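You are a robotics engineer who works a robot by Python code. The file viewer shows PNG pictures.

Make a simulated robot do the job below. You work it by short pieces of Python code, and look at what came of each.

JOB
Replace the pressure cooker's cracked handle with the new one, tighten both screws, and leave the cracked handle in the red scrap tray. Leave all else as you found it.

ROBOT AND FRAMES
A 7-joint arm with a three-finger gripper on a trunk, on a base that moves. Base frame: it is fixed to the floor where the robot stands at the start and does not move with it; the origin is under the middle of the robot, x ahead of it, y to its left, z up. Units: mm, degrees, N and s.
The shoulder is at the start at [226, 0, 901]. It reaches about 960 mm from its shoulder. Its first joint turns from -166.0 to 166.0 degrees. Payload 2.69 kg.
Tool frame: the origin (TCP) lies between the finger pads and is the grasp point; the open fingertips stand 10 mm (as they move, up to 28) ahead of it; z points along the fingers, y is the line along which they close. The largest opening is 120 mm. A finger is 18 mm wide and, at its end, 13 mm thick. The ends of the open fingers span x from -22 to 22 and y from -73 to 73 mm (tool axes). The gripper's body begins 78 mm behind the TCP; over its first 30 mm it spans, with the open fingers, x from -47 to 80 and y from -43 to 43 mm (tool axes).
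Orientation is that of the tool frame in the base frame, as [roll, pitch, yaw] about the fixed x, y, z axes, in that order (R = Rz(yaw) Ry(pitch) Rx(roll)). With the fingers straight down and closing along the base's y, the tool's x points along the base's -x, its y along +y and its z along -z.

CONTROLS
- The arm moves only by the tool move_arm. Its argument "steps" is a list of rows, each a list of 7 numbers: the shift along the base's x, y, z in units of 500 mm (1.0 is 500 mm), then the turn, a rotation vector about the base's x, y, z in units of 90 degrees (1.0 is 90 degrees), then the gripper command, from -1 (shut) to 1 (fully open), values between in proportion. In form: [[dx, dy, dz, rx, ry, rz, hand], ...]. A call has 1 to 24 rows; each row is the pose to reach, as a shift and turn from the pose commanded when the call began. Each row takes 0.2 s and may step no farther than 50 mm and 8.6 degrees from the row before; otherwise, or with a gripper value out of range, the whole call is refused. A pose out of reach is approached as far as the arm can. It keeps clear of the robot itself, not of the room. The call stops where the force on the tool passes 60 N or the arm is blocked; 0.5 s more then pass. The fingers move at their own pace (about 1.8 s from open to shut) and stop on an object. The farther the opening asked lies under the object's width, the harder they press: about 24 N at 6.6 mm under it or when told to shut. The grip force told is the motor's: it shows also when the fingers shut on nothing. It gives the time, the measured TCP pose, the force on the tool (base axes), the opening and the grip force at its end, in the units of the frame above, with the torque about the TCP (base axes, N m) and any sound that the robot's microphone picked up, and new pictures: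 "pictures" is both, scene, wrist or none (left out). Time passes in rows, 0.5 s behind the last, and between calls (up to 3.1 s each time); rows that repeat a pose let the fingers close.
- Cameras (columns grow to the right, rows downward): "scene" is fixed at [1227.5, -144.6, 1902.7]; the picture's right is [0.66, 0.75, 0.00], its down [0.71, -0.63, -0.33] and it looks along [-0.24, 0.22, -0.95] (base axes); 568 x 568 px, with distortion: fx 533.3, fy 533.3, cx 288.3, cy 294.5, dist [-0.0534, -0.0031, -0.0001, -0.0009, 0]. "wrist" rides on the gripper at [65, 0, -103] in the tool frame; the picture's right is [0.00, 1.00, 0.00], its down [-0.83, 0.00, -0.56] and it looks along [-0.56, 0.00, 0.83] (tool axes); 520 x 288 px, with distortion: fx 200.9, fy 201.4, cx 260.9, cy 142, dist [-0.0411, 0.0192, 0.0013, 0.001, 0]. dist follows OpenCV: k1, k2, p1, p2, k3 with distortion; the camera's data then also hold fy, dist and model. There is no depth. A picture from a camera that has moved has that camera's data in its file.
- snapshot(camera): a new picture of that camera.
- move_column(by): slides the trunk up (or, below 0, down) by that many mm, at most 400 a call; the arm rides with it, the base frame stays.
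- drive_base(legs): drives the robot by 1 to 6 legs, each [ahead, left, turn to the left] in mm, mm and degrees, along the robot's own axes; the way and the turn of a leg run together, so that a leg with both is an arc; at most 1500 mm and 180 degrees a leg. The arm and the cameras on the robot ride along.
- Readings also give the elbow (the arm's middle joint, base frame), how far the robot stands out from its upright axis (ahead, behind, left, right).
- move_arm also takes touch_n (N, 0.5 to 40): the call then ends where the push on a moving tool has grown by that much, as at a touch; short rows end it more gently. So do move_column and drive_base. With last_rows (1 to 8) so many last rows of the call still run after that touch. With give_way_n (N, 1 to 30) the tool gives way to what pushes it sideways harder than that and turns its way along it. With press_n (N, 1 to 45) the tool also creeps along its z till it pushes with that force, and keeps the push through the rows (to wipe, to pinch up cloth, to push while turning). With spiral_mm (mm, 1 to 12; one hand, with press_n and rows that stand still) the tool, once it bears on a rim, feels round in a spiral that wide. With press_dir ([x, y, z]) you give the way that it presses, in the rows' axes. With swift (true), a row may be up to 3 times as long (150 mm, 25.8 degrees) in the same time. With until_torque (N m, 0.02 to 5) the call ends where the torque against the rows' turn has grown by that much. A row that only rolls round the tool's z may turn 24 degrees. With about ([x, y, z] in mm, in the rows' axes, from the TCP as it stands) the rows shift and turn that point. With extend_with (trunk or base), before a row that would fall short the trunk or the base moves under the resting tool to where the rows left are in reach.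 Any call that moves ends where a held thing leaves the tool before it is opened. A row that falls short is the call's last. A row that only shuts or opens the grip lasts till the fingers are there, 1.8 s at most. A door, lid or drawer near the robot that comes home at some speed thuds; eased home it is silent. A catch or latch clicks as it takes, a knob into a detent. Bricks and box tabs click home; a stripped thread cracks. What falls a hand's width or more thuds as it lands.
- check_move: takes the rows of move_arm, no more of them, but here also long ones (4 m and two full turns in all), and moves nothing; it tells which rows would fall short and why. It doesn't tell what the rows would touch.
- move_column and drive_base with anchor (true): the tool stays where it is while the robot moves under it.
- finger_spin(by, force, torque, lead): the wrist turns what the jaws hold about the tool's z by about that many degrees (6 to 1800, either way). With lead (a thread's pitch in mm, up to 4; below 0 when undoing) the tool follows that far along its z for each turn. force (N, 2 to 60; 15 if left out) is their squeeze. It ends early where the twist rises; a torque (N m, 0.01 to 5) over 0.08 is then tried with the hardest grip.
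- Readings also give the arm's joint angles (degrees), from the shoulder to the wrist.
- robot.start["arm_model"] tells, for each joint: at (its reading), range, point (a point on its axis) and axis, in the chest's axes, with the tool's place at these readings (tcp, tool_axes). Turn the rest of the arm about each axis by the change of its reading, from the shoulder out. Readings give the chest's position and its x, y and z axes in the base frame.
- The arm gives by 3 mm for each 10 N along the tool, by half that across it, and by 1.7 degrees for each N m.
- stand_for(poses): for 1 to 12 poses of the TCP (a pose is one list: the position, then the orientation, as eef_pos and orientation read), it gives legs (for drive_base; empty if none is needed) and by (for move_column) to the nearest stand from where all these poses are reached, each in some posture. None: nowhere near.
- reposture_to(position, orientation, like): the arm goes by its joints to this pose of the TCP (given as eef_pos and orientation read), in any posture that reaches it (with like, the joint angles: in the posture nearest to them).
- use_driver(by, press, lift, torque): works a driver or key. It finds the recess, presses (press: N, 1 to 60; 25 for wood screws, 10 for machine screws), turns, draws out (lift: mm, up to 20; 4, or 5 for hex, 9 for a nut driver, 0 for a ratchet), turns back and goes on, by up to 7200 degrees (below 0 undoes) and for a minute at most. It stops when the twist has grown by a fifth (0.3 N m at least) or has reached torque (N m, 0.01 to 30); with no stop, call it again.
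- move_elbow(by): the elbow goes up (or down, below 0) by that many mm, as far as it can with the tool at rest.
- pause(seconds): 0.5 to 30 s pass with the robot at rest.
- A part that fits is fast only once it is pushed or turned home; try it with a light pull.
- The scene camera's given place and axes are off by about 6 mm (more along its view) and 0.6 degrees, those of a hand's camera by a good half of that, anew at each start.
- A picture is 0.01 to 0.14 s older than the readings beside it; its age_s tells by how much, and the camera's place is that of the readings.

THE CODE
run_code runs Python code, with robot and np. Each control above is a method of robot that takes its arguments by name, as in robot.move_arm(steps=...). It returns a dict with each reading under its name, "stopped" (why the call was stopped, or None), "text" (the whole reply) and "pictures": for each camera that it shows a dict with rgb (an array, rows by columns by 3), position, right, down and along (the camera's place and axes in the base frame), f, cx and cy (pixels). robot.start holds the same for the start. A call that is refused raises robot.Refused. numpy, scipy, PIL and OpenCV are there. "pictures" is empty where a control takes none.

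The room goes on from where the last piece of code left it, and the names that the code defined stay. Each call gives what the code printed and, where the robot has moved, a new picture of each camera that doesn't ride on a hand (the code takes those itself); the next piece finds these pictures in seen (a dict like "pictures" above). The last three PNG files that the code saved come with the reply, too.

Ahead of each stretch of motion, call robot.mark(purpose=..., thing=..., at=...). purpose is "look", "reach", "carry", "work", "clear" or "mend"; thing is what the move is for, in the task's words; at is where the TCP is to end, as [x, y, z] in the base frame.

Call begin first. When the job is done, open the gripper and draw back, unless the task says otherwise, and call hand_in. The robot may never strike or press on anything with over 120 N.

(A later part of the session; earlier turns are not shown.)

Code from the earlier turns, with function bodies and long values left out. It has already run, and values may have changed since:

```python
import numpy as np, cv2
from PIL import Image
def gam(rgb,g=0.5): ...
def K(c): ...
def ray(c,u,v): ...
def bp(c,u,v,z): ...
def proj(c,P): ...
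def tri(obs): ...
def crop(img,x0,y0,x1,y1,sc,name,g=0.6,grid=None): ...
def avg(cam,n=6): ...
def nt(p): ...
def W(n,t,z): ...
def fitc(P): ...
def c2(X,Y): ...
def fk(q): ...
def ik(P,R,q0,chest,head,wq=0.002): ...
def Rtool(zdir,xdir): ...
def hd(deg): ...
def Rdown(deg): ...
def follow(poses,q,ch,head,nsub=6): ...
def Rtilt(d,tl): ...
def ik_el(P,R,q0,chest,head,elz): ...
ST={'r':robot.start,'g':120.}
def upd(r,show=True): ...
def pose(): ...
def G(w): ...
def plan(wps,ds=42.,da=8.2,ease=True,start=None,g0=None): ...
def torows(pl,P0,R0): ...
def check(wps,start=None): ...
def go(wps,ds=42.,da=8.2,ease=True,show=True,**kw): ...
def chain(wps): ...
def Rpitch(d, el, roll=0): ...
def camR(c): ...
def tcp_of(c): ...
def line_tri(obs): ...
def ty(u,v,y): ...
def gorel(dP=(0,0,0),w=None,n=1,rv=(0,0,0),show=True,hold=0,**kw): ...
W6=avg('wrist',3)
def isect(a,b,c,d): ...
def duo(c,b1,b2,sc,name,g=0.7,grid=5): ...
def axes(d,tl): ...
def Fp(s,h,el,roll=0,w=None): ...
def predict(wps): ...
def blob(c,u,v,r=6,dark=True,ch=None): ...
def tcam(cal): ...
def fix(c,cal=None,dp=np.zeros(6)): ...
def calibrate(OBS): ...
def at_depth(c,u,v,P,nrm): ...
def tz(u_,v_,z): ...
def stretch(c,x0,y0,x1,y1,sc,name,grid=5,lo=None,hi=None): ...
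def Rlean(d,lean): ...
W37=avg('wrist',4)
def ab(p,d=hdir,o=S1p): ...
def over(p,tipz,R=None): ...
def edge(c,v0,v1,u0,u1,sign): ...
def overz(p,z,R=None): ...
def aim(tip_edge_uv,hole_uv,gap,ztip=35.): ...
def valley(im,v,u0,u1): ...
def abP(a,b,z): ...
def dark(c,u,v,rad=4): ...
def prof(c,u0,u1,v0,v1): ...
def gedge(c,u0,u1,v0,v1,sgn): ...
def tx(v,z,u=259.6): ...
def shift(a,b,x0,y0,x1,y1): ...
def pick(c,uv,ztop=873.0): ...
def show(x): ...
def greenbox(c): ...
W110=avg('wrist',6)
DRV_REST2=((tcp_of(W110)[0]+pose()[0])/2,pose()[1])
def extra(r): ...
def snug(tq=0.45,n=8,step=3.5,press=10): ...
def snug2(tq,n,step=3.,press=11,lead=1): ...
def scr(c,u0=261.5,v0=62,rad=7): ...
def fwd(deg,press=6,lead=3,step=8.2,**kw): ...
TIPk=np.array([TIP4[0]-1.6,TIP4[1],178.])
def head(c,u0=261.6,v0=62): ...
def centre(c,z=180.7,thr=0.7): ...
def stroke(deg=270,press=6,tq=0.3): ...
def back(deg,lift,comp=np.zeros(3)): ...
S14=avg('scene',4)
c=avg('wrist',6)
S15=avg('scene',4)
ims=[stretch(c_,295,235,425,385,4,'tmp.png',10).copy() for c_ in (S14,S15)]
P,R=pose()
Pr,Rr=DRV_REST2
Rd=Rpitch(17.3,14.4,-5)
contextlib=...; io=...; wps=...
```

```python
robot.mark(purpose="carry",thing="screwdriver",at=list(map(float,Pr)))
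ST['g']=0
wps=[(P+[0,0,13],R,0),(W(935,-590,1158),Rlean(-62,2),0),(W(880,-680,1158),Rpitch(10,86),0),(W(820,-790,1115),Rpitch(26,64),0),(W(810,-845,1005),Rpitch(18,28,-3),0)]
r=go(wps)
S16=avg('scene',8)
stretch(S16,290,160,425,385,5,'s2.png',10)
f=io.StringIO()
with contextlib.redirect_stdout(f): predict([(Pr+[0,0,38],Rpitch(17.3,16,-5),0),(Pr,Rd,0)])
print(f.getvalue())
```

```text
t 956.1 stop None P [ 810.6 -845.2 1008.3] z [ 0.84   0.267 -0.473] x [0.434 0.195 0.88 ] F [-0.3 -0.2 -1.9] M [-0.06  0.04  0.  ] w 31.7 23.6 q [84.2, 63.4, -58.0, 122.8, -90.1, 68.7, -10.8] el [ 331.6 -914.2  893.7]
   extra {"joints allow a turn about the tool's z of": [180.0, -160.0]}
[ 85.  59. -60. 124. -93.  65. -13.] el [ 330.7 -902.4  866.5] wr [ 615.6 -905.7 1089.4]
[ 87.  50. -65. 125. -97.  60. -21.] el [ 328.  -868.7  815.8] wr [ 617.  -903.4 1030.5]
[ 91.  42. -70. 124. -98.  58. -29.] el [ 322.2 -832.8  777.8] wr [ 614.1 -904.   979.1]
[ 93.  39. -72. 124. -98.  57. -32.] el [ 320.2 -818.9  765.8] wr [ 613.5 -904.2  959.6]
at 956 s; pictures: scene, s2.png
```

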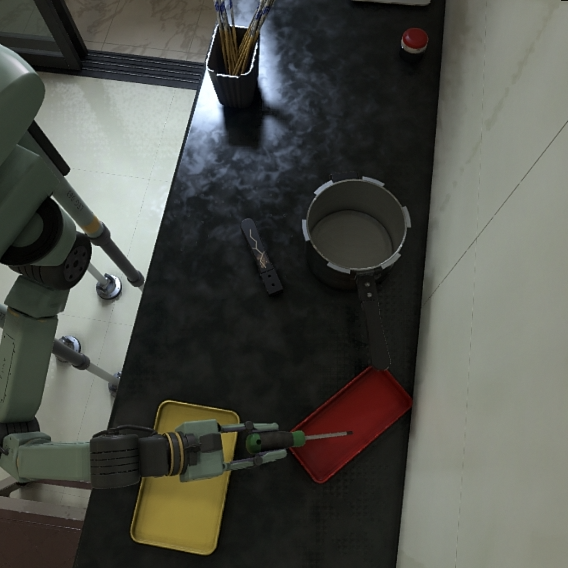

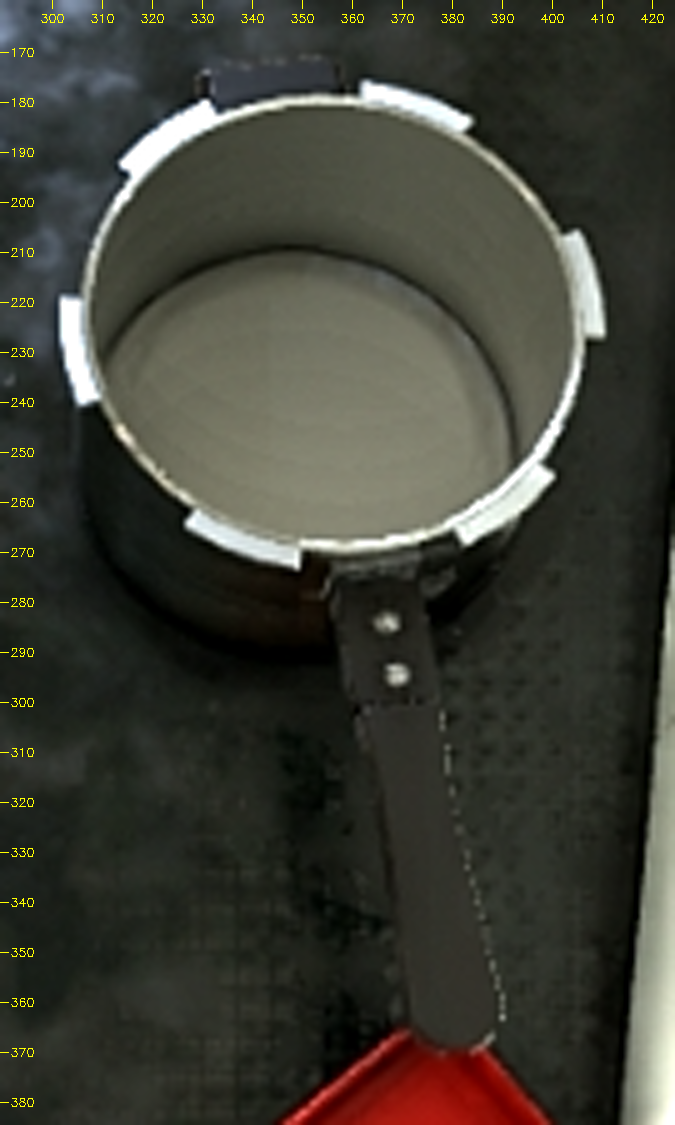

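```python
r=upd(robot.move_elbow(by=50))
f=io.StringIO()
with contextlib.redirect_stdout(f): predict([(Pr+[0,0,38],Rpitch(17.3,16,-5),0),(Pr,Rd,0)])
print(f.getvalue())
```

```text
t 957.0 stop None P [ 810.8 -845.6 1006.6] z [ 0.841  0.267 -0.47 ] x [0.431 0.194 0.881] F [-0.2 -0.6 -1.4] M [-0.01  0.02  0.01] w 31.7 24.2 q [89.0, 70.7, -64.8, 123.0, -85.2, 59.5, -11.5] el [ 300.1 -924.4  936.7]
[ 89.  67. -68. 124. -89.  56. -13.] el [ 301.3 -916.2  908.3] wr [ 615.4 -905.9 1087.4]
[ 91.  58. -73. 125. -93.  51. -20.] el [ 298.7 -890.8  857.8] wr [ 617.  -903.4 1029.3]
[ 95.  51. -78. 124. -94.  48. -28.] el [ 292.1 -862.4  819.3] wr [ 614.1 -904.   978.8]
[ 96.  49. -80. 124. -94.  47. -31.] el [ 289.7 -851.5  807.2] wr [ 613.5 -904.2  959.6]
at 957 s; pictures: scene
```

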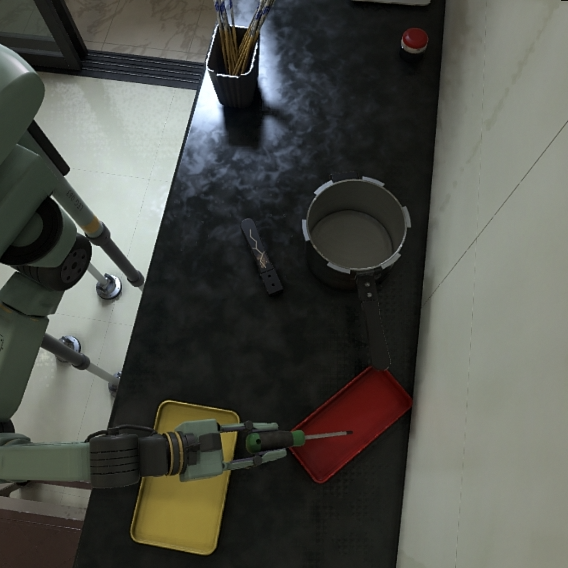

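```python
Rd2=Rpitch(17.7,15.3,-5)
r=go([(Pr+[0,0,40]-3*hd(17),Rpitch(17.7,17,-5),0),(Pr+[0,0,8]-1*hd(17),Rd2,0)],ds=30)
W130=avg('wrist',6);show(tcp_of(W130))
ims=[crop(c,160,10,360,190,3,'tmp.png',0.7,20).copy() for c in (W110,W130)]
Image.fromarray(np.hstack(ims)).save('m.png')
```

```text
t 958.3 stop None P [ 830.3 -837.5  910.5] z [ 0.917  0.297 -0.266] x [0.227 0.159 0.961] F [ 0.1  0.1 -1.3] M [-0.06  0.04  0.  ] w 31.7 24.3 q [95.2, 50.8, -78.2, 123.5, -92.6, 48.7, -29.5] el [ 292.2 -858.5  813.1]
   extra {"joints allow a turn about the tool's z of": [200.0, -140.0]}
[ 832.2 -837.4  910.7] z [ 0.917  0.297 -0.267] x [0.227 0.16  0.961]
at 958 s; pictures: scene, tmp.png, m.png
```

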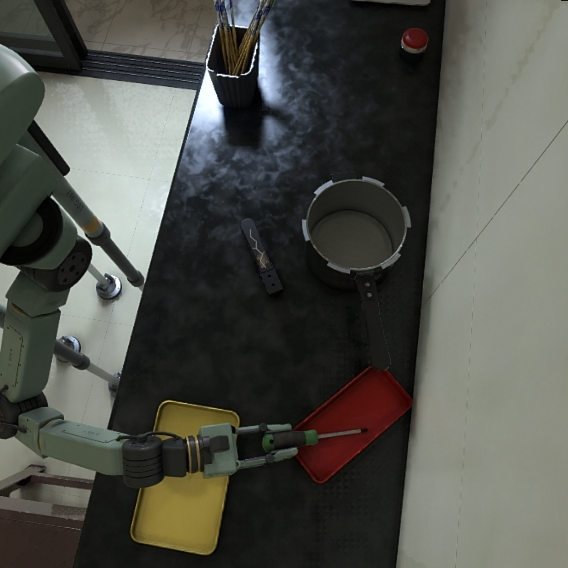

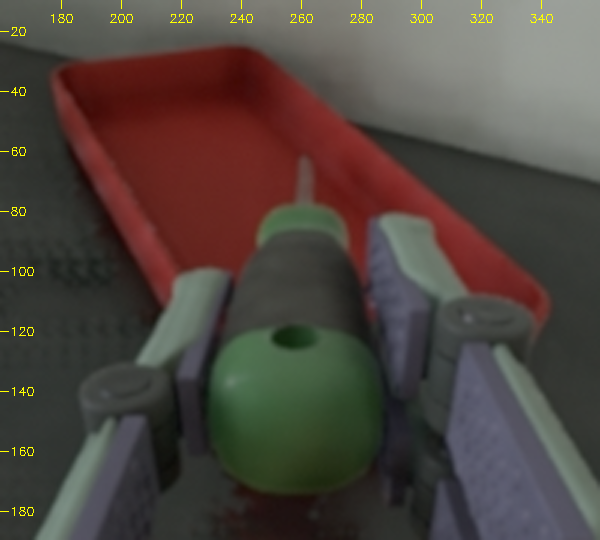

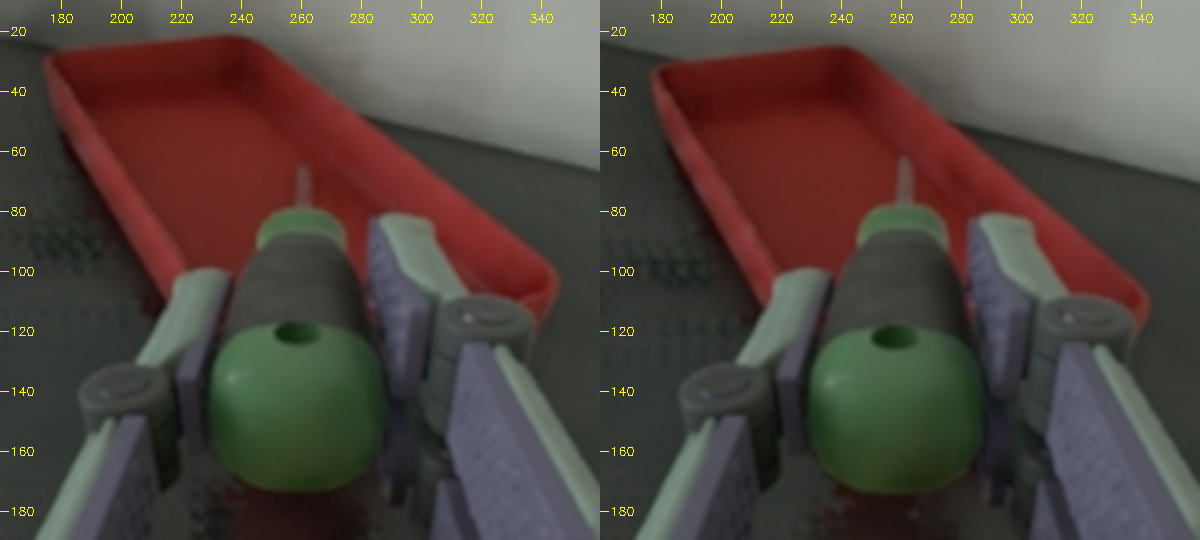

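```python
d=W(-0.6,0.9,0)-W(0,0,0)
rows=[[*map(float,(d+[0,0,-z])/500),0,0,0,-1] for z in (3,6,8,9.5,11,12)]
r=upd(robot.move_arm(steps=rows,touch_n=2))
W131=avg('wrist',6);show(tcp_of(W131))
ims=[crop(c,160,10,360,190,3,'tmp.png',0.7,20).copy() for c in (W110,W131)]
Image.fromarray(np.hstack(ims)).save('m.png')
```

```text
t 960.0 stop stopped in row 6: the force on the tool changed by as much as was asked; the commanded pose now lies on the row's line, as far along as the tool got P [ 830.7 -834.2  900.6] z [ 0.918  0.298 -0.262] x [0.223 0.159 0.962] F [-0.7  0.8 -1.7] M [ 0.    0.02 -0.01] w 31.7 23.5 q [96.2, 49.5, -79.6, 123.4, -92.7, 48.4, -31.2] el [ 289.9 -851.4  808.7]
   extra {"joints allow a turn about the tool's z of": [200.0, -140.0], 'stopped in row 6': "the force on the tool changed by as much as was asked; the commanded pose now lies on the row's line, as far along as the tool got"}
[ 831.3 -836.   902. ] z [ 0.918  0.299 -0.259] x [0.22  0.158 0.962]
at 960 s; pictures: scene, tmp.png, m.png
```

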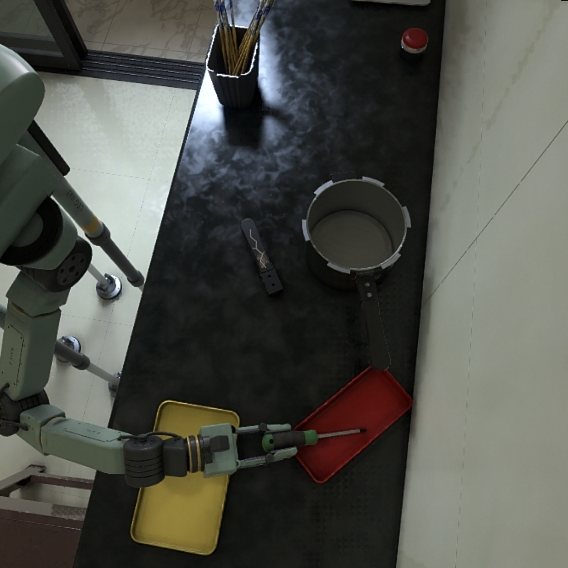

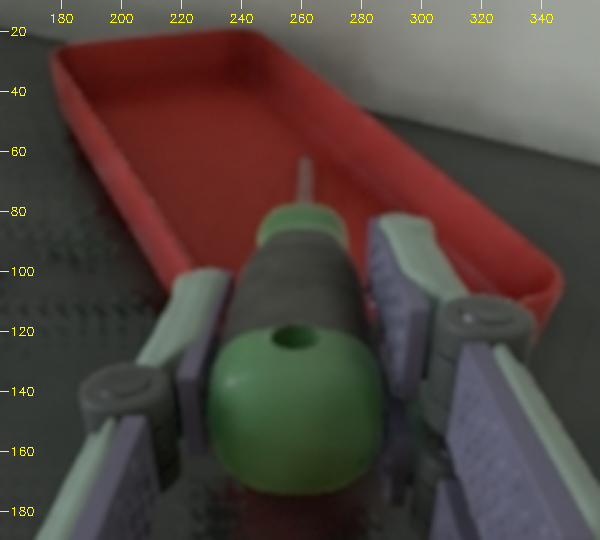

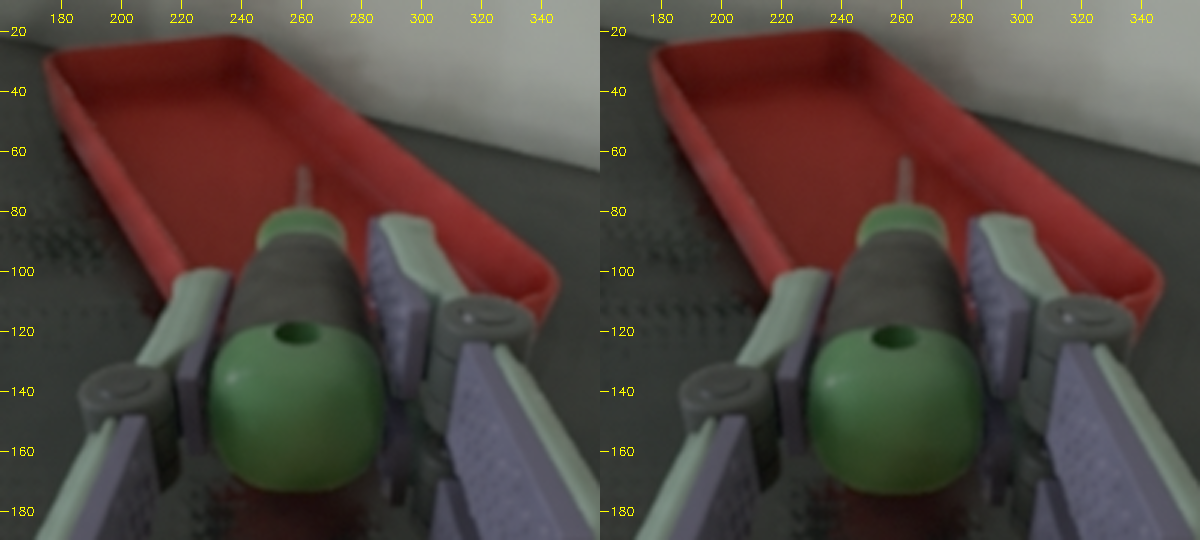

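```python
u_d=Rd[:,2];Gp=Pr+13*u_d-[0,0,1]
Rt=Rpitch(17.4,98)
Pg=Gp-18*Rt[:,2];print(nt(Gp),nt(Pg))
wps=[(Pr-5*u_d+[0,0,16],Rpitch(17.5,23,-4),48),(W(830,-836.5,933),Rpitch(17.4,55,-2),48),(Pg+[0,0,16],Rpitch(17.4,92),48),(Pg+[0,0,9],Rt,46)]
print(chain(wps+[(Pg,Rt)]))
robot.mark(purpose="clear",thing="screwdriver",at=list(map(float,Pr+[0,0,16])))
rows=[[0,0,-1/500,0,0,0,-1],[0,0,-1/500,0,0,0,G(46)],[0,0,-1/500,0,0,0,G(46)]]
r=upd(robot.move_arm(steps=rows));ST['g']=46
W132=avg('wrist',4)
ims=[crop(c,160,10,360,190,3,'tmp.png',0.7,20).copy() for c in (W37,W132)]
Image.fromarray(np.hstack(ims)).save('m.png')
```

```text
[ 843.2 -832.7  896.9] [ 845.6 -831.9  914.7]
every row is in reach
t 960.8 stop None P [ 830.7 -834.2  900.8] z [ 0.918  0.298 -0.262] x [0.223 0.159 0.962] F [-0.3 -0.7  0.3] M [-0.01 -0.01  0.01] w 46.3 0.0 q [96.2, 49.5, -79.6, 123.4, -92.7, 48.3, -31.2] el [ 289.9 -851.4  808.7]
   extra {'mean force': [-0.01, -0.12, 0.21], "joints allow a turn about the tool's z of": [200.0, -140.0]}
at 961 s; pictures: scene, tmp.png, m.png
```

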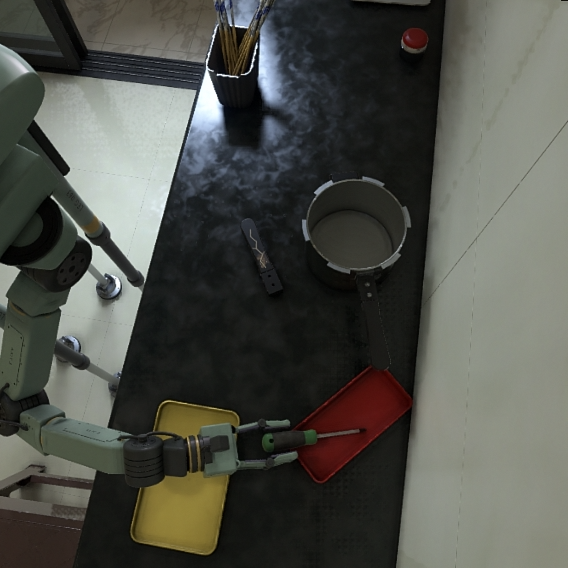

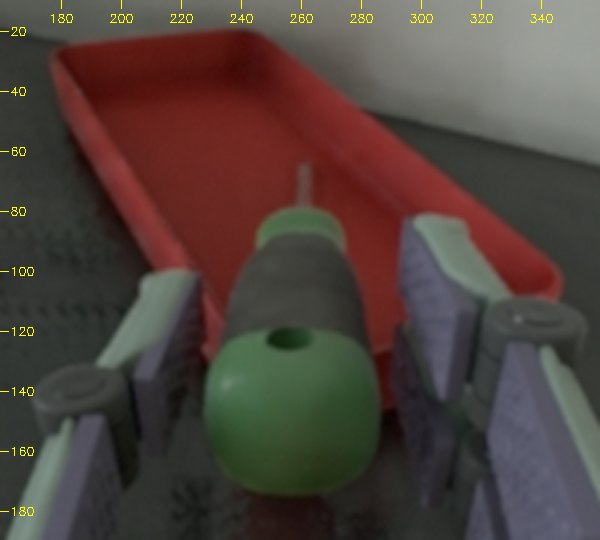

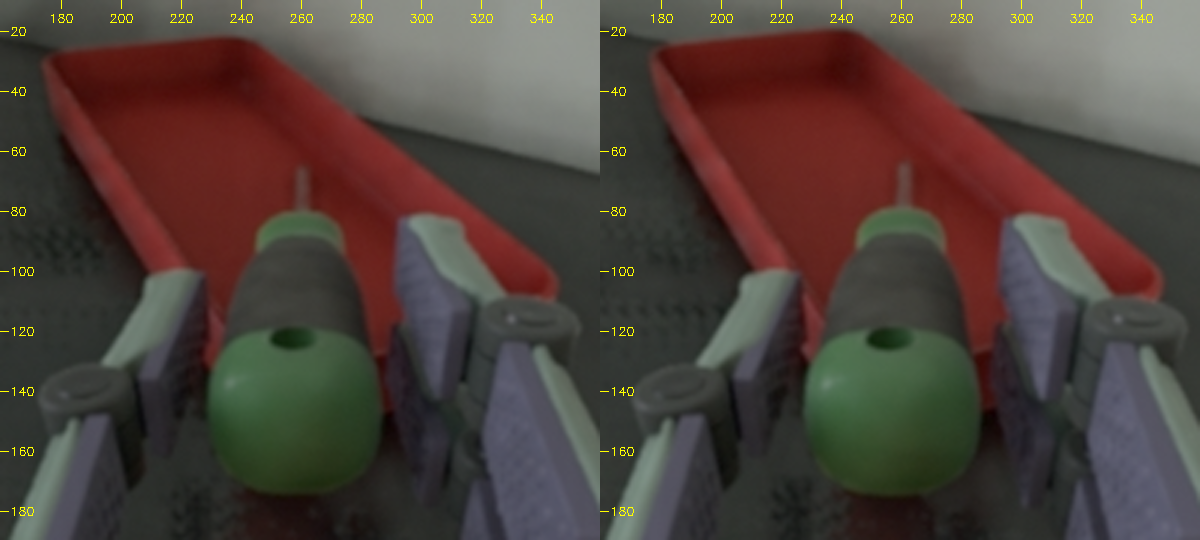

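```python
sh=W(0,1.8,0)-W(0,0,0)
Pg=Pg+sh
wps=[(Pr+sh-5*u_d+[0,0,16],Rpitch(17.7,23,-4),52),(W(830,-834.7,933),Rpitch(17.5,55,-2),52),(Pg+[0,0,16],Rpitch(17.4,92),50),(Pg+[0,0,9],Rt,46)]
robot.mark(purpose="reach",thing="screwdriver",at=list(map(float,Pg)))
r=go(wps,ds=20)
W133=avg('wrist',6);show(tcp_of(W133))
crop(W133,160,0,360,230,4,'w.png',0.7,10)
```

```text
t 963.7 stop None P [ 844.2 -832.5  925.3] z [-0.129 -0.041 -0.991] x [ 0.944  0.301 -0.136] F [-0.2 -0.4  0.4] M [-0.05 -0.03  0.  ] w 46.3 0.0 q [51.8, 102.8, -85.2, 89.1, -77.1, 102.7, 1.4] el [ 522.4 -905.4 1119.2]
   extra {"joints allow a turn about the tool's z of": [180.0, -170.0]}
[ 843.5 -833.   925.2] z [-0.131 -0.042 -0.99 ] x [ 0.944  0.3   -0.138]
at 964 s; pictures: scene, w.png
```

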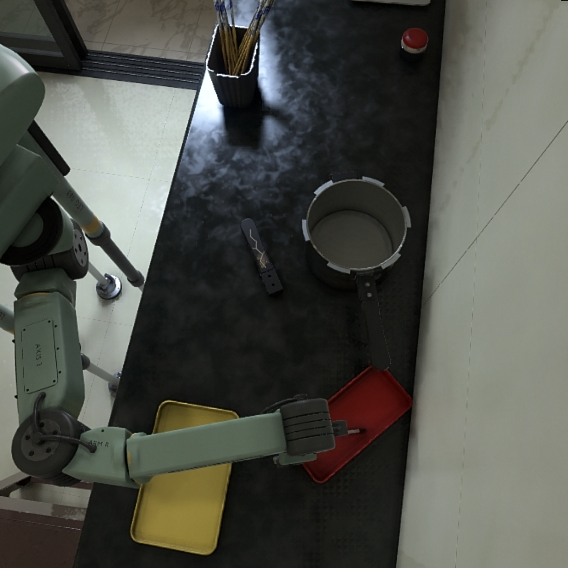

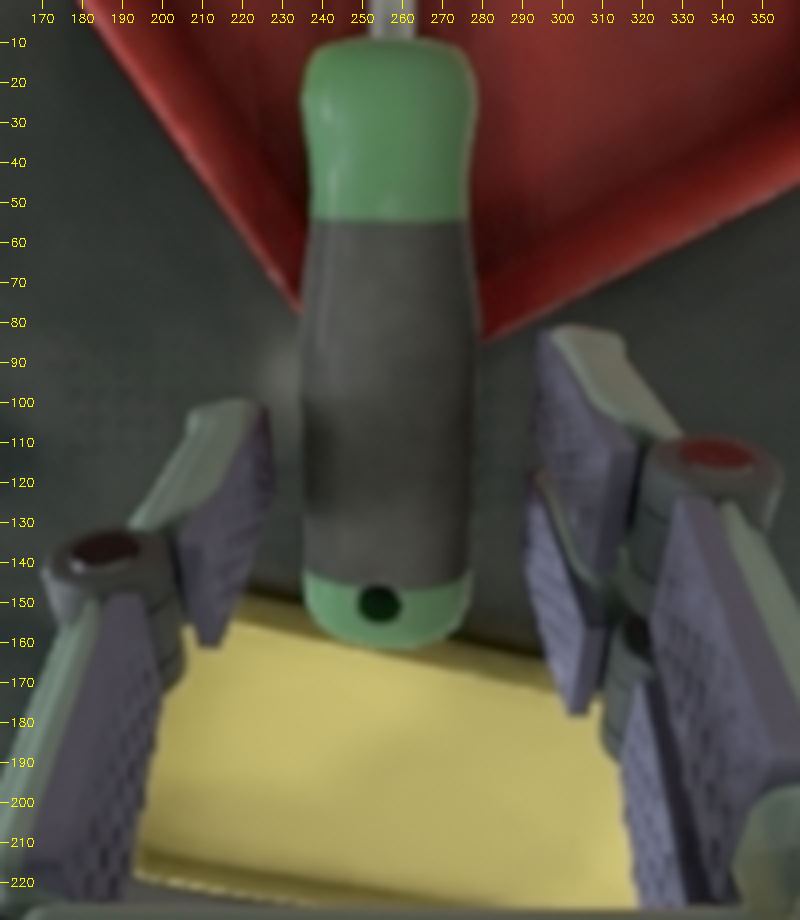

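```python
print(tz(256.6,110,29),tz(256.5,161.5,22),tz(257,30,34))
P,R=pose()
d=R@np.array([1.5,-2.2,10.3])
rows=[[*map(float,d*k/500),0,0,0,G(w)] for k,w in ((0.45,45),(0.8,43),(1,41))]
r=upd(robot.move_arm(steps=rows,touch_n=3));ST['g']=41
if not r['stopped']: r=gorel(w=0,n=1,hold=2)
W134=avg('wrist',6);show(tcp_of(W134))
crop(W134,160,0,360,230,4,'w.png',0.7,10)
ims=[crop(globals()['W%d'%k],190,0,330,200,2,'tmp.png',0.7,None).copy() for k in range(0,12)]
for k,im in enumerate(ims): cv2.putText(im,str(k),(2,14),0,0.5,(255,255,0),1)
Image.fromarray(np.vstack([np.hstack(ims[:6]),np.hstack(ims[6:])])).save('m.png')
for k in range(0,12):
    c=globals()['W%d'%k];print(k,end=' ');show(tcp_of(c))
```

```text
[ 1.2 -2.2 29. ] [-41.1  -2.6  22. ] [52.5 -1.6 34. ]
t 964.6 stop None P [ 843.2 -830.4  914. ] z [-0.131 -0.042 -0.991] x [ 0.944  0.301 -0.137] F [-0.8  0.1  0.4] M [-0.02  0.04 -0.02] w 41.2 0.0 q [52.1, 104.1, -87.7, 90.1, -75.7, 100.3, 1.5] el [ 522.7 -906.5 1122.9]
   extra {"joints allow a turn about the tool's z of": [170.0, -170.0]}
t 965.8 stop None P [ 843.1 -830.6  914. ] z [-0.131 -0.042 -0.991] x [ 0.944  0.301 -0.137] F [ 0.3 -0.1 -0.5] M [ 0.01  0.01 -0.04] w 32.9 23.7 q [52.1, 104.1, -87.6, 90.1, -75.8, 100.3, 1.5] el [ 522.7 -906.5 1122.9]
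   extra {'mean force': [0.1, -0.17, -0.14], "joints allow a turn about the tool's z of": [170.0, -170.0]}
[ 841.8 -830.9  914. ] z [-0.134 -0.043 -0.99 ] x [ 0.944  0.3   -0.141]
0 [ 453.7 -204.8 1058.8] z [-0.  0. -1.] x [-0.777  0.629  0.   ]
1 [ 663.3 -551.4 1194.5] z [ 0.  0. -1.] x [-0.943  0.332 -0.   ]
2 [ 779.9 -890.5 1069.9] z [-0.003  0.003 -1.   ] x [-0.088  0.996  0.004]
3 [ 692.9 -879.9 1010.5] z [-0.003 -0.006 -1.   ] x [ 1.    -0.001 -0.003]
4 [ 643.3 -853.6  942.5] z [ 0.    -0.003 -1.   ] x [-0.004 -1.     0.003]
5 [ 641.9 -859.4  881.6] z [ 0.001 -0.002 -1.   ] x [-0.002 -1.     0.002]
6 [ 639.6 -859.9  884. ] z [-0.001 -0.001 -1.   ] x [-0.002 -1.     0.001]
7 [ 839.8 -839.1  928.3] z [-0.185 -0.06  -0.981] x [ 0.935  0.298 -0.194]
8 [ 844.3 -838.1  910. ] z [-0.15  -0.053 -0.987] x [ 0.937  0.31  -0.159]
9 [ 843.4 -838.6  910. ] z [-0.156 -0.055 -0.986] x [ 0.937  0.308 -0.165]
10 [ 808.  -851.9  928. ] z [ 0.589  0.192 -0.785] x [0.722 0.313 0.617]
11 [ 792.2 -856.7  909.5] z [ 0.916  0.307 -0.258] x [0.202 0.204 0.958]
at 966 s; pictures: scene, w.png, tmp.png, m.png
```

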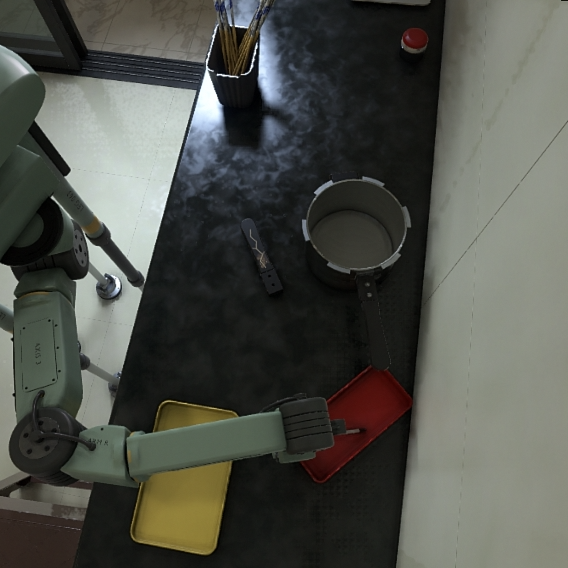

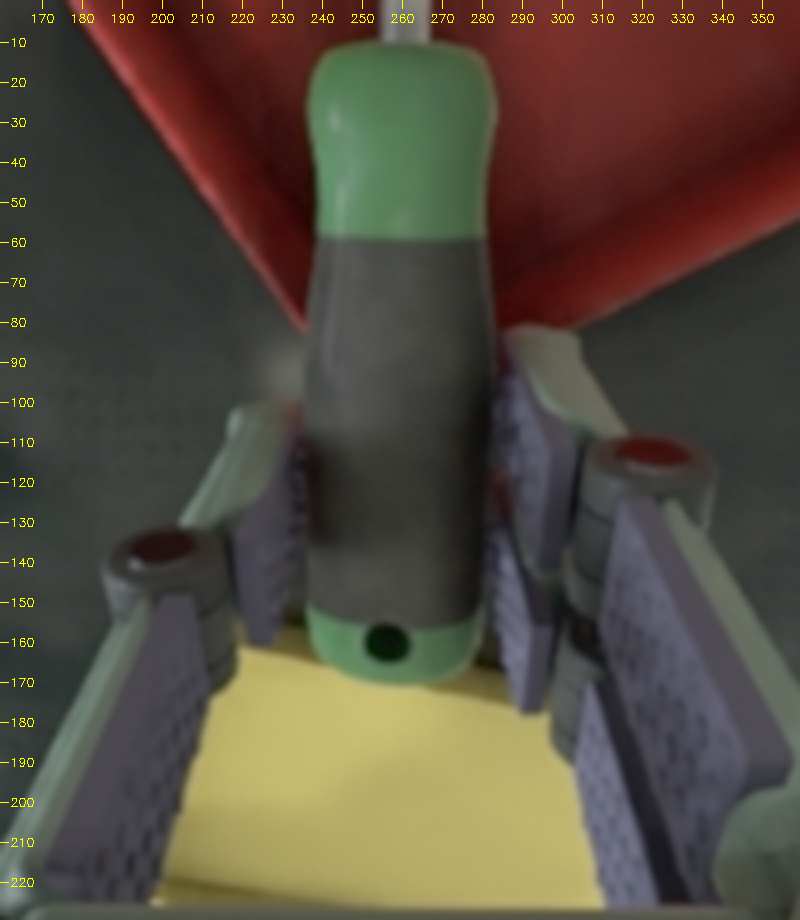

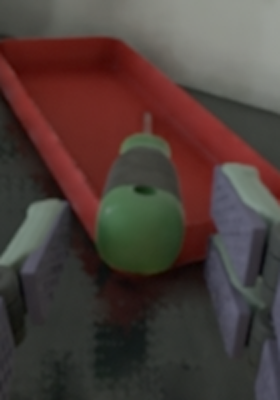

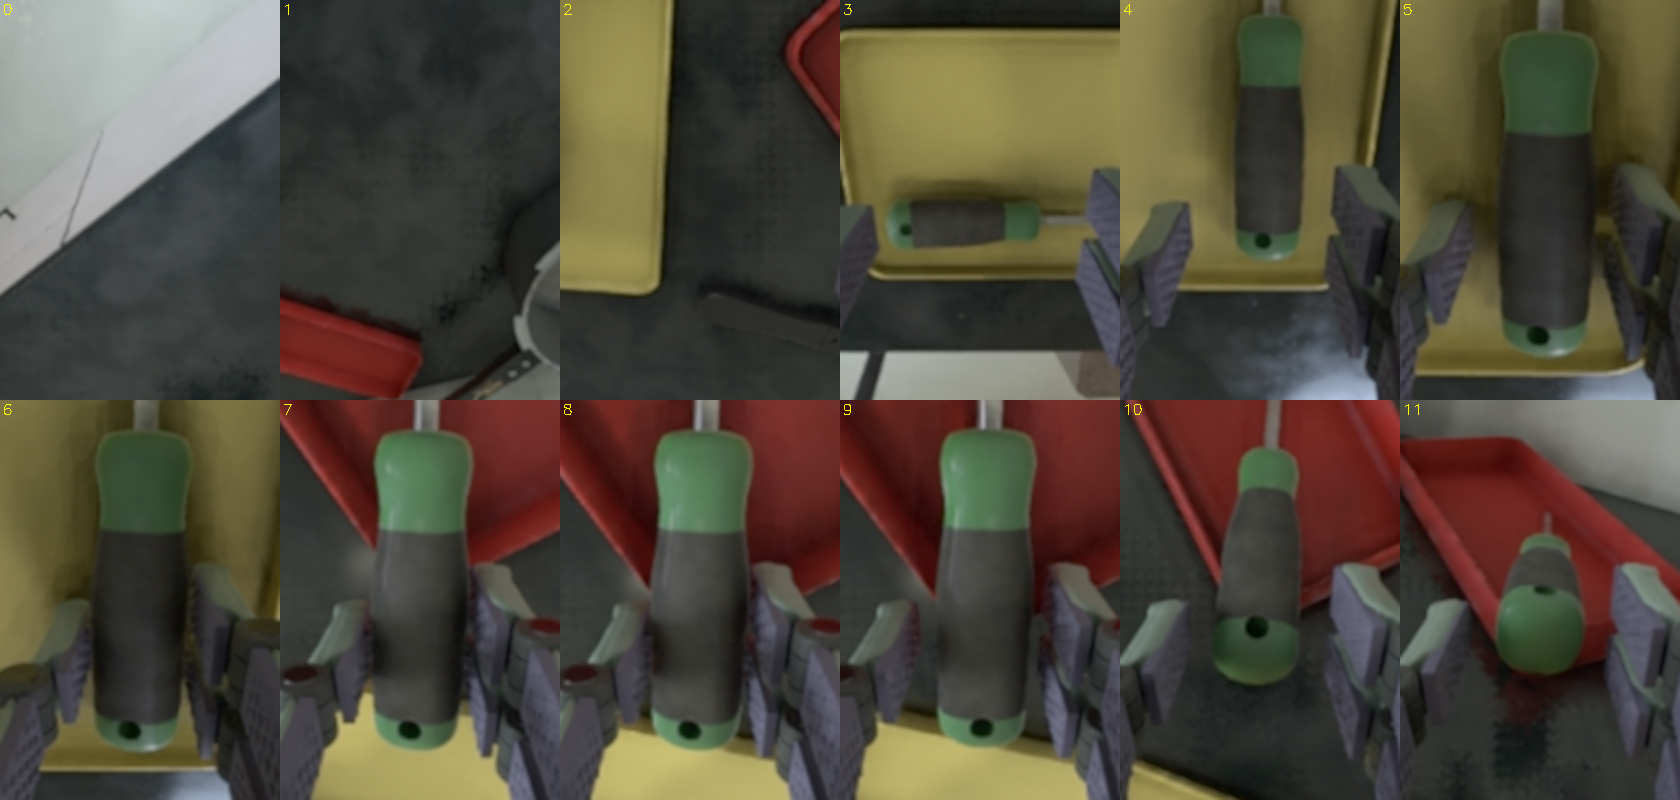

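```python
Rhome=Rpitch(-90,88.8)
Ph=W(640.4,-856.0,887.5)
robot.mark(purpose="carry",thing="screwdriver",at=list(map(float,Ph)))
ST['g']=0
P,R=pose()
wps=[(P+[0,0,32],Rpitch(15,94),0),(W(760,-838,962),Rpitch(-30,89),0),(W(660,-852,935),Rpitch(-80,89),0),(Ph+[0,0,12],Rhome,0)]
print(chain(wps))
r=go(wps,ds=34)
W135=avg('wrist',4);show(tcp_of(W135))
ims=[crop(c,140,0,380,230,2,'tmp.png',0.7,20).copy() for c in (W6,W135)]
Image.fromarray(np.hstack(ims)).save('m.png')
```

```text
every row is in reach
t 969.3 stop None P [ 640.5 -853.6  899.2] z [ 0.003 -0.016 -1.   ] x [ 0.    -1.     0.016] F [ 0.1 -0.3  0.2] M [0.08 0.02 0.03] w 32.9 23.7 q [92.6, 108.8, -82.7, 127.1, -71.6, 84.3, 105.5] el [ 285.1 -912.9 1159.2]
   extra {"joints allow a turn about the tool's z of": [30.0, -280.0]}
[ 641.6 -854.9  898. ] z [ 0.005 -0.017 -1.   ] x [ 0.    -1.     0.017]
at 969 s; pictures: scene, tmp.png, m.png
```

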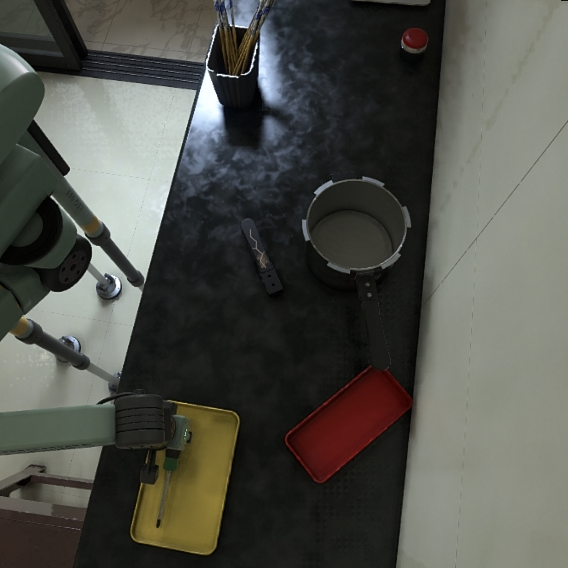

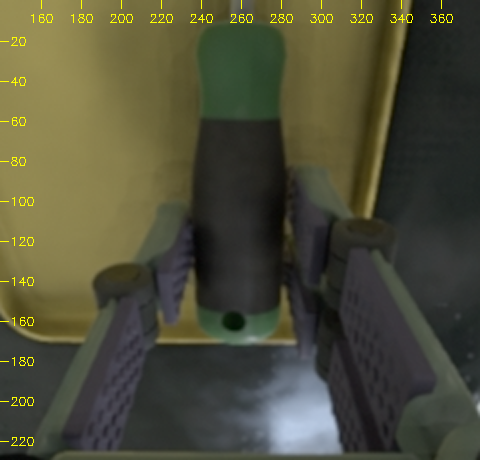

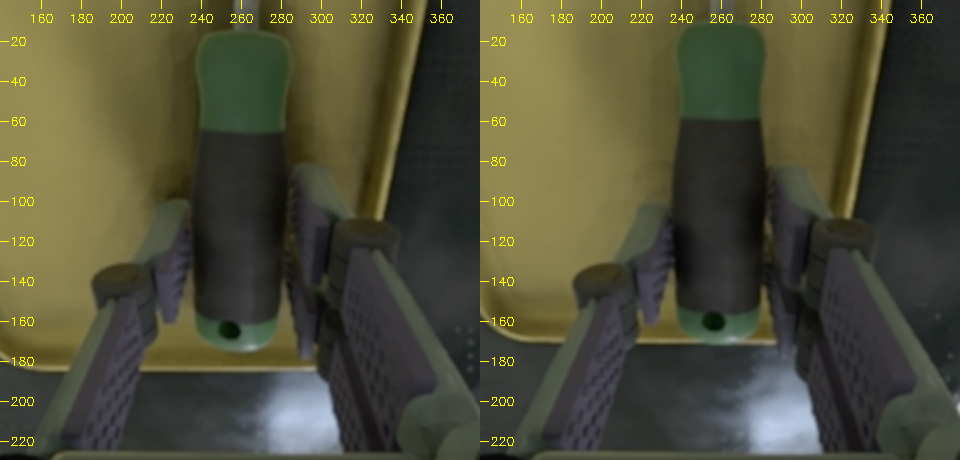

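```python
d=W(-0.6,-1.8,0)-W(0,0,0)
rows=[[*map(float,(d+[0,0,-z])/500),0,0,0,-1] for z in (4,8,10,11.5,13,14.5,16)]
r=upd(robot.move_arm(steps=rows,touch_n=2.5))
S17=avg('scene',8)
stretch(S17,225,205,425,495,4,'s2.png',10,lo=5,hi=110)
```

```text
t 971.0 stop stopped in row 6: the force on the tool changed by as much as was asked; the commanded pose now lies on the row's line, as far along as the tool got P [ 639.9 -856.7  890.7] z [ 0.003 -0.016 -1.   ] x [ 0.    -1.     0.016] F [-0.   0.3 -0.9] M [ 0.04 -0.    0.03] w 32.9 23.9 q [92.7, 108.3, -84.1, 127.3, -72.7, 83.6, 105.2] el [ 286.  -914.1 1155. ]
   extra {"joints allow a turn about the tool's z of": [30.0, -280.0], 'stopped in row 6': "the force on the tool changed by as much as was asked; the commanded pose now lies on the row's line, as far along as the tool got"}
at 971 s; pictures: scene, s2.png
```

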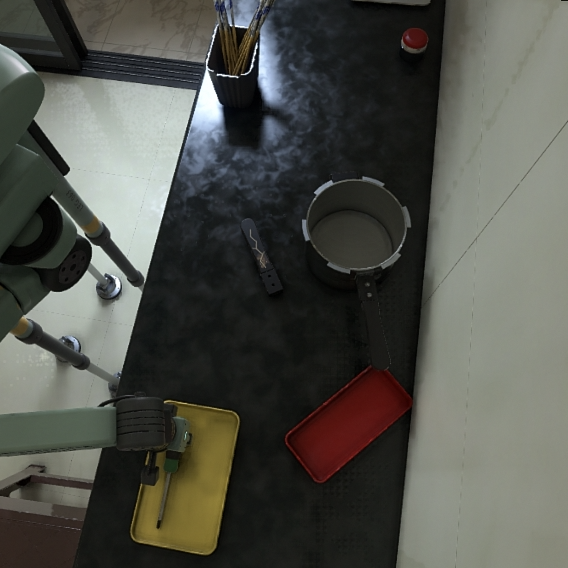

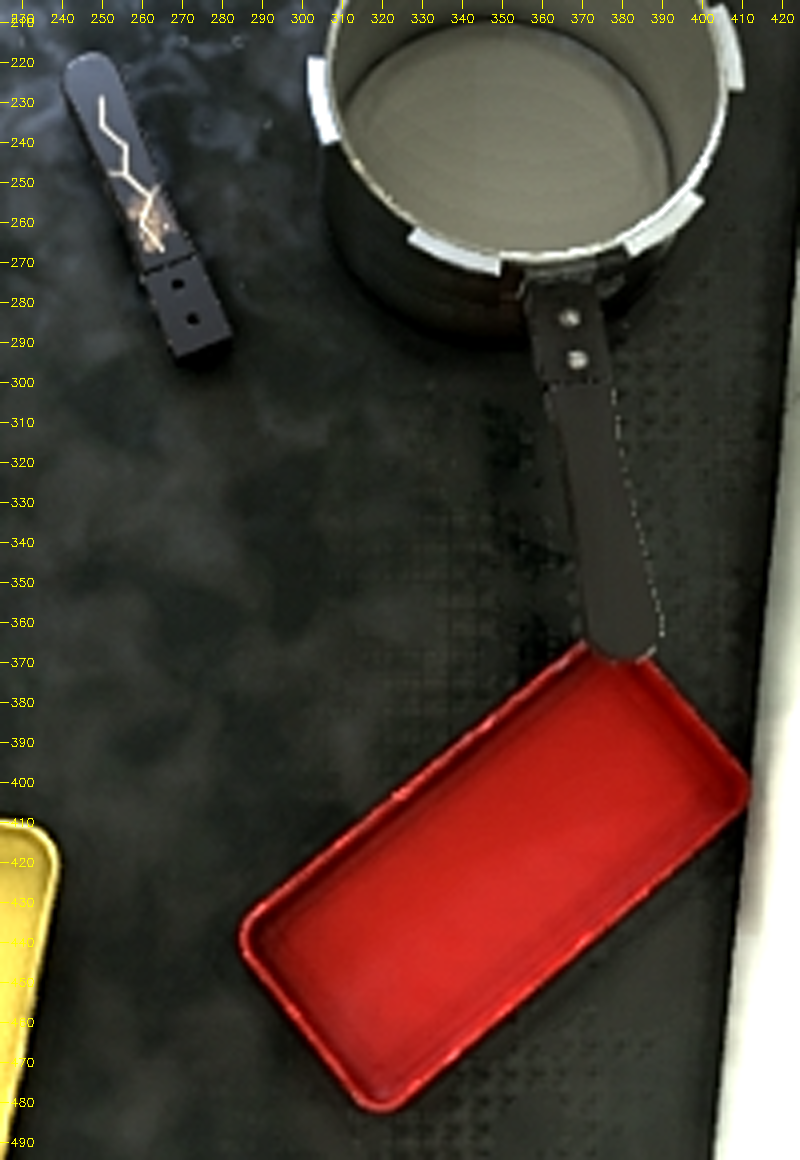

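```python
q=lambda u,v,z: nt(bp(S17,u,v,z))
cs=[q(282,439.5,878),q(319.5,485,878),q(414.5,401,878),q(376,360,878)];print(cs)
ctr=np.mean(cs,0);ax=(cs[2]-cs[1]+cs[3]-cs[0])/2;print('centre',ctr,'axis',np.degrees(np.arctan2(ax[1],ax[0])),np.linalg.norm(ax),np.linalg.norm(cs[1]-cs[0]))
print('old holes',q(272.7,284,869),q(269,275.4,869),'root',q(275.5,291.5,869),'end',q(244,218,869))
print('pot handle end',q(380.5,360,960),'screws',q(367,283.7,963),q(368.8,294,963))
Rp=Rpitch(-59.2,90)
Pp=W(770.5,-527.5,883.5)+68*hd(120.8);print(nt(Pp))
P,R=pose()
wps=[(P+[0,0,36],R,46),(W(680,-700,965),Rpitch(-78,90),48),(W(725,-520,945),Rpitch(-62,90),50),(Pp+[0,0,26],Rp,50)]
print(chain(wps+[(Pp,Rp)]))
for dd in (-132,48):
    print(dd,chain(wps+[(Pp,Rp),(Pp+[0,0,60],Rp),(W(800,-650,950),Rpitch((dd-59)/2,90)),(W(900,-790,935),Rpitch(dd,90)),(W(958,-778,888),Rpitch(dd,90))]))
```

```text
[array([ 840.4, -819.6,  878. ]), array([ 921.3, -888.3,  878. ]), array([1078.5, -708.6,  878. ]), array([ 996.6, -641.1,  878. ])]
centre [ 959.2 -764.4  878. ] axis 48.816339758173925 237.9741582609339 106.1343488226125
old holes [ 769.3 -514.9  869. ] [ 758.4 -497.4  869. ] root [ 777.8 -530.1  869. ] end [ 681.9 -375.3  869. ]
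pot handle end [ 993.9 -659.3  960. ] screws [ 952.6 -519.   963. ] [ 958.3 -538.8  963. ]
[ 735.7 -469.1  883.5]
every row is in reach
-132 every row is in reach
48 every row is in reach
at 971 s; pictures: scene
```

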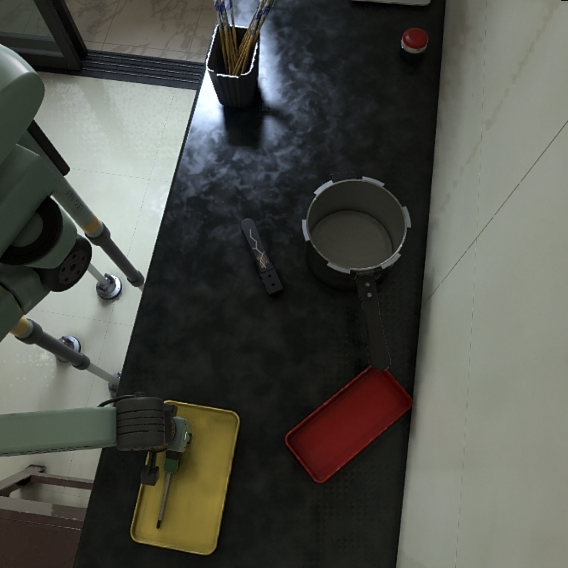

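```python
robot.mark(purpose="clear",thing="screwdriver",at=list(map(float,pose()[0]+[0,0,36])))
rows=[[0,0,-1.2/500,0,0,0,-1],[0,0,-1.2/500,0,0,0,G(45)],[0,0,-1.2/500,0,0,0,G(45)]]
r=upd(robot.move_arm(steps=rows));ST['g']=45
robot.mark(purpose="reach",thing="cracked handle",at=list(map(float,Pp)))
P,R=pose()
wps=[(P+[0,0,36],R,46),(W(680,-700,965),Rpitch(-78,90),46),(W(725,-520,945),Rpitch(-62,90),46),(Pp+[0,0,24],Rp,46)]
r=go(wps)
W136=avg('wrist',6);show(tcp_of(W136))
crop(W136,160,0,360,230,4,'w.png',0.6,10)
```

```text
t 971.8 stop None P [ 639.9 -856.8  890.7] z [ 0.003 -0.016 -1.   ] x [ 0.    -1.     0.016] F [-0.1 -0.   0.2] M [ 0.01 -0.01  0.  ] w 45.0 0.0 q [92.7, 108.3, -84.1, 127.3, -72.8, 83.6, 105.2] el [ 286.  -914.1 1155. ]
   extra {'mean force': [0.41, 0.13, -0.38], "joints allow a turn about the tool's z of": [30.0, -280.0]}
t 974.7 stop None P [ 736.2 -468.1  905.9] z [-0.001 -0.009 -1.   ] x [ 0.509 -0.861  0.007] F [-0.1  0.7  0.4] M [-0.05 -0.01  0.01] w 45.0 0.1 q [28.3, 109.8, -82.2, 126.0, -69.7, 85.0, 138.1] el [ 631.5 -812.5 1164.4]
   extra {"joints allow a turn about the tool's z of": [40.0, -310.0]}
[ 735.1 -468.6  906.6] z [ 0.001 -0.008 -1.   ] x [ 0.508 -0.861  0.007]
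at 975 s; pictures: scene, w.png
```

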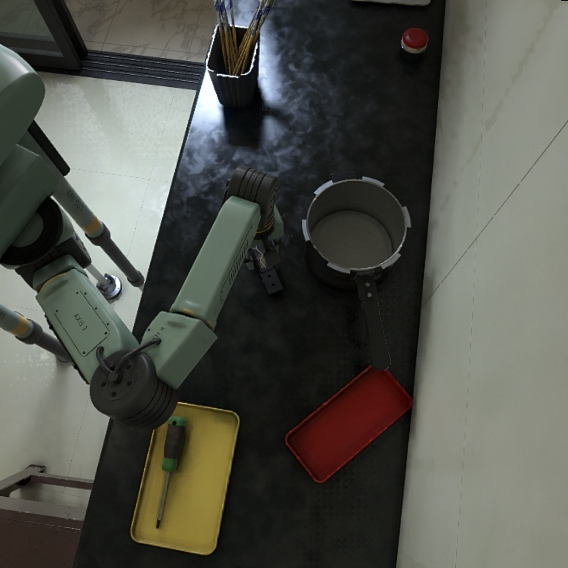

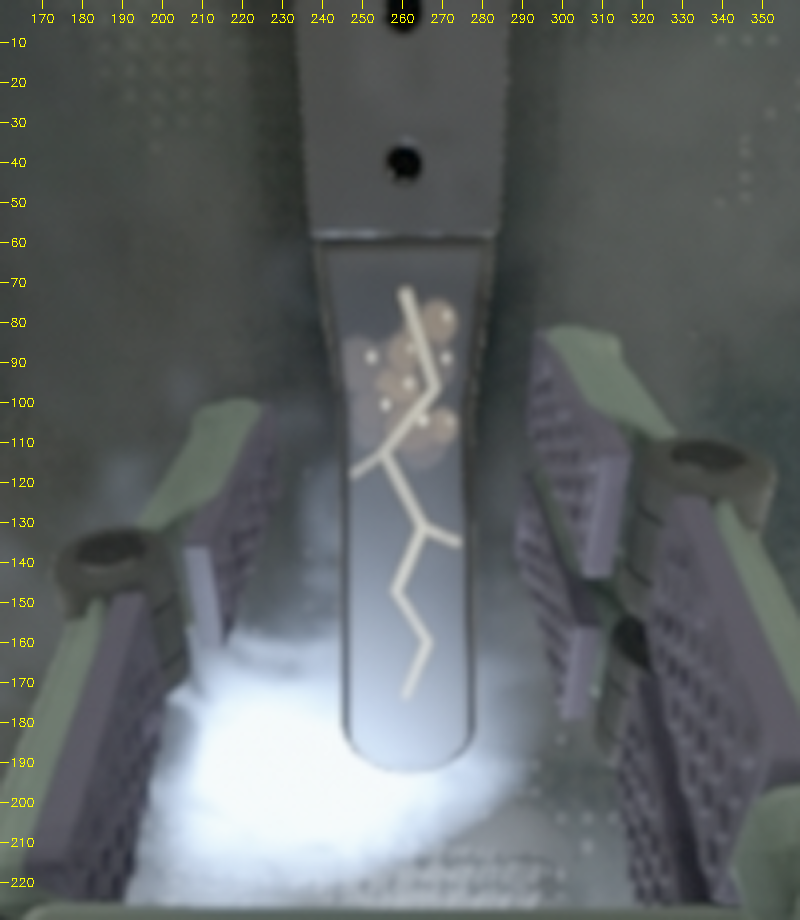

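```python
P,R=pose()
d=R@np.array([0,1.0,0]);d[2]=-24
rows=[[*map(float,d*[1,1,k]/500),0,0,0,G(w)] for k,w in ((0.3,44),(0.7,41),(1,38))]
r=upd(robot.move_arm(steps=rows));ST['g']=38
r=gorel(w=0,n=1,hold=2)
assert 20<r['grip_width']<35
Rr2=Rpitch(-131.2,90);Pt=W(955.8,-782.3,885)
robot.mark(purpose="carry",thing="cracked handle",at=list(map(float,Pt)))
P,R=pose()
wps=[(P+[0,0,32],Rp,0),(W(765,-600,935),Rpitch(-72,90),0),(W(835,-735,940),Rpitch(-108,90),0),(W(925,-782,934),Rpitch(-129,90),0),(Pt+[0,0,36],Rr2,0)]
print(chain(wps+[(Pt,Rr2)]))
for p_,R_,_ in plan(wps): print(nt(p_+R_@np.array([-98,0,25])),nt(p_+R_@np.array([84,0,25])))
```

```text
t 975.8 stop None P [ 735.3 -469.   882.8] z [-0.002 -0.003 -1.   ] x [ 0.508 -0.862  0.002] F [-0.4  0.2 -0.8] M [0.01 0.   0.  ] w 37.6 0.1 q [28.3, 108.4, -85.2, 127.2, -72.4, 82.9, 138.5] el [ 632.5 -812.5 1154.4]
   extra {"joints allow a turn about the tool's z of": [40.0, -310.0]}
t 976.9 stop None P [ 735.3 -469.   882.7] z [-0.002 -0.003 -1.   ] x [ 0.509 -0.861  0.002] F [-0.3  0.3  0. ] M [-0.03 -0.03  0.01] w 33.2 23.6 q [28.3, 108.4, -85.2, 127.2, -72.4, 82.9, 138.5] el [ 632.5 -812.5 1154.4]
   extra {'mean force': [0.03, 0.09, -0.17], "joints allow a turn about the tool's z of": [40.0, -310.0]}
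every row is in reach
[ 685.3 -384.8  880.4] [ 778.2 -541.2  880.6]
[ 696.4 -408.1  900.9] [ 777.4 -571.   900.9]
[ 709.3 -446.2  905.8] [ 781.1 -613.4  905.8]
[ 723.6 -484.5  908.7] [ 786.5 -655.3  908.7]
[ 745.2 -519.   910.8] [ 791.5 -695.   910.8]
[ 770.8 -550.2  912.5] [ 791.8 -731.   912.5]
[ 797.4 -581.9  913.8] [ 792.7 -763.9  913.8]
[ 827.5 -612.5  914.7] [ 797.3 -792.   914.7]
[ 863.6 -640.7  915. ] [ 808.4 -814.1  915. ]
[ 908.1 -667.2  914.2] [ 829.  -831.1  914.2]
[ 957.  -692.2  911.6] [ 855.6 -843.3  911.6]
[1002.2 -708.6  904.3] [ 885.1 -847.9  904.3]
[1020.4 -708.6  896. ] [ 900.5 -845.5  896. ]
at 977 s; pictures: scene
```

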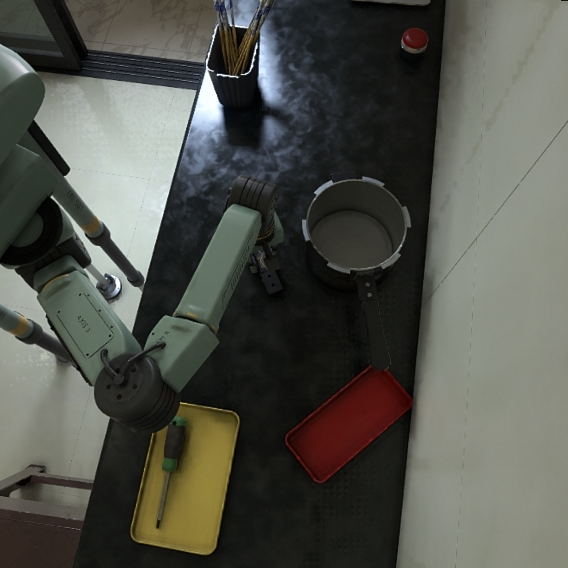

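```python
r=go(wps)
W137=avg('wrist',4);show(tcp_of(W137))
crop(W137,100,0,420,230,3,'w.png',0.6,20)
```

```text
t 980.1 stop None P [ 955.6 -782.4  921.6] z [-0.001  0.001 -1.   ] x [-0.66  -0.751 -0.   ] F [ 0.  0. -1.] M [-0.01 -0.03 -0.01] w 33.2 23.8 q [36.8, 107.1, -94.5, 73.3, -72.3, 90.8, 147.8] el [ 597.9 -853.5 1140.5]
   extra {"joints allow a turn about the tool's z of": [30.0, -320.0]}
[ 955.4 -782.3  922.5] z [-0.001  0.    -1.   ] x [-0.658 -0.753  0.001]
at 980 s; pictures: scene, w.png
```

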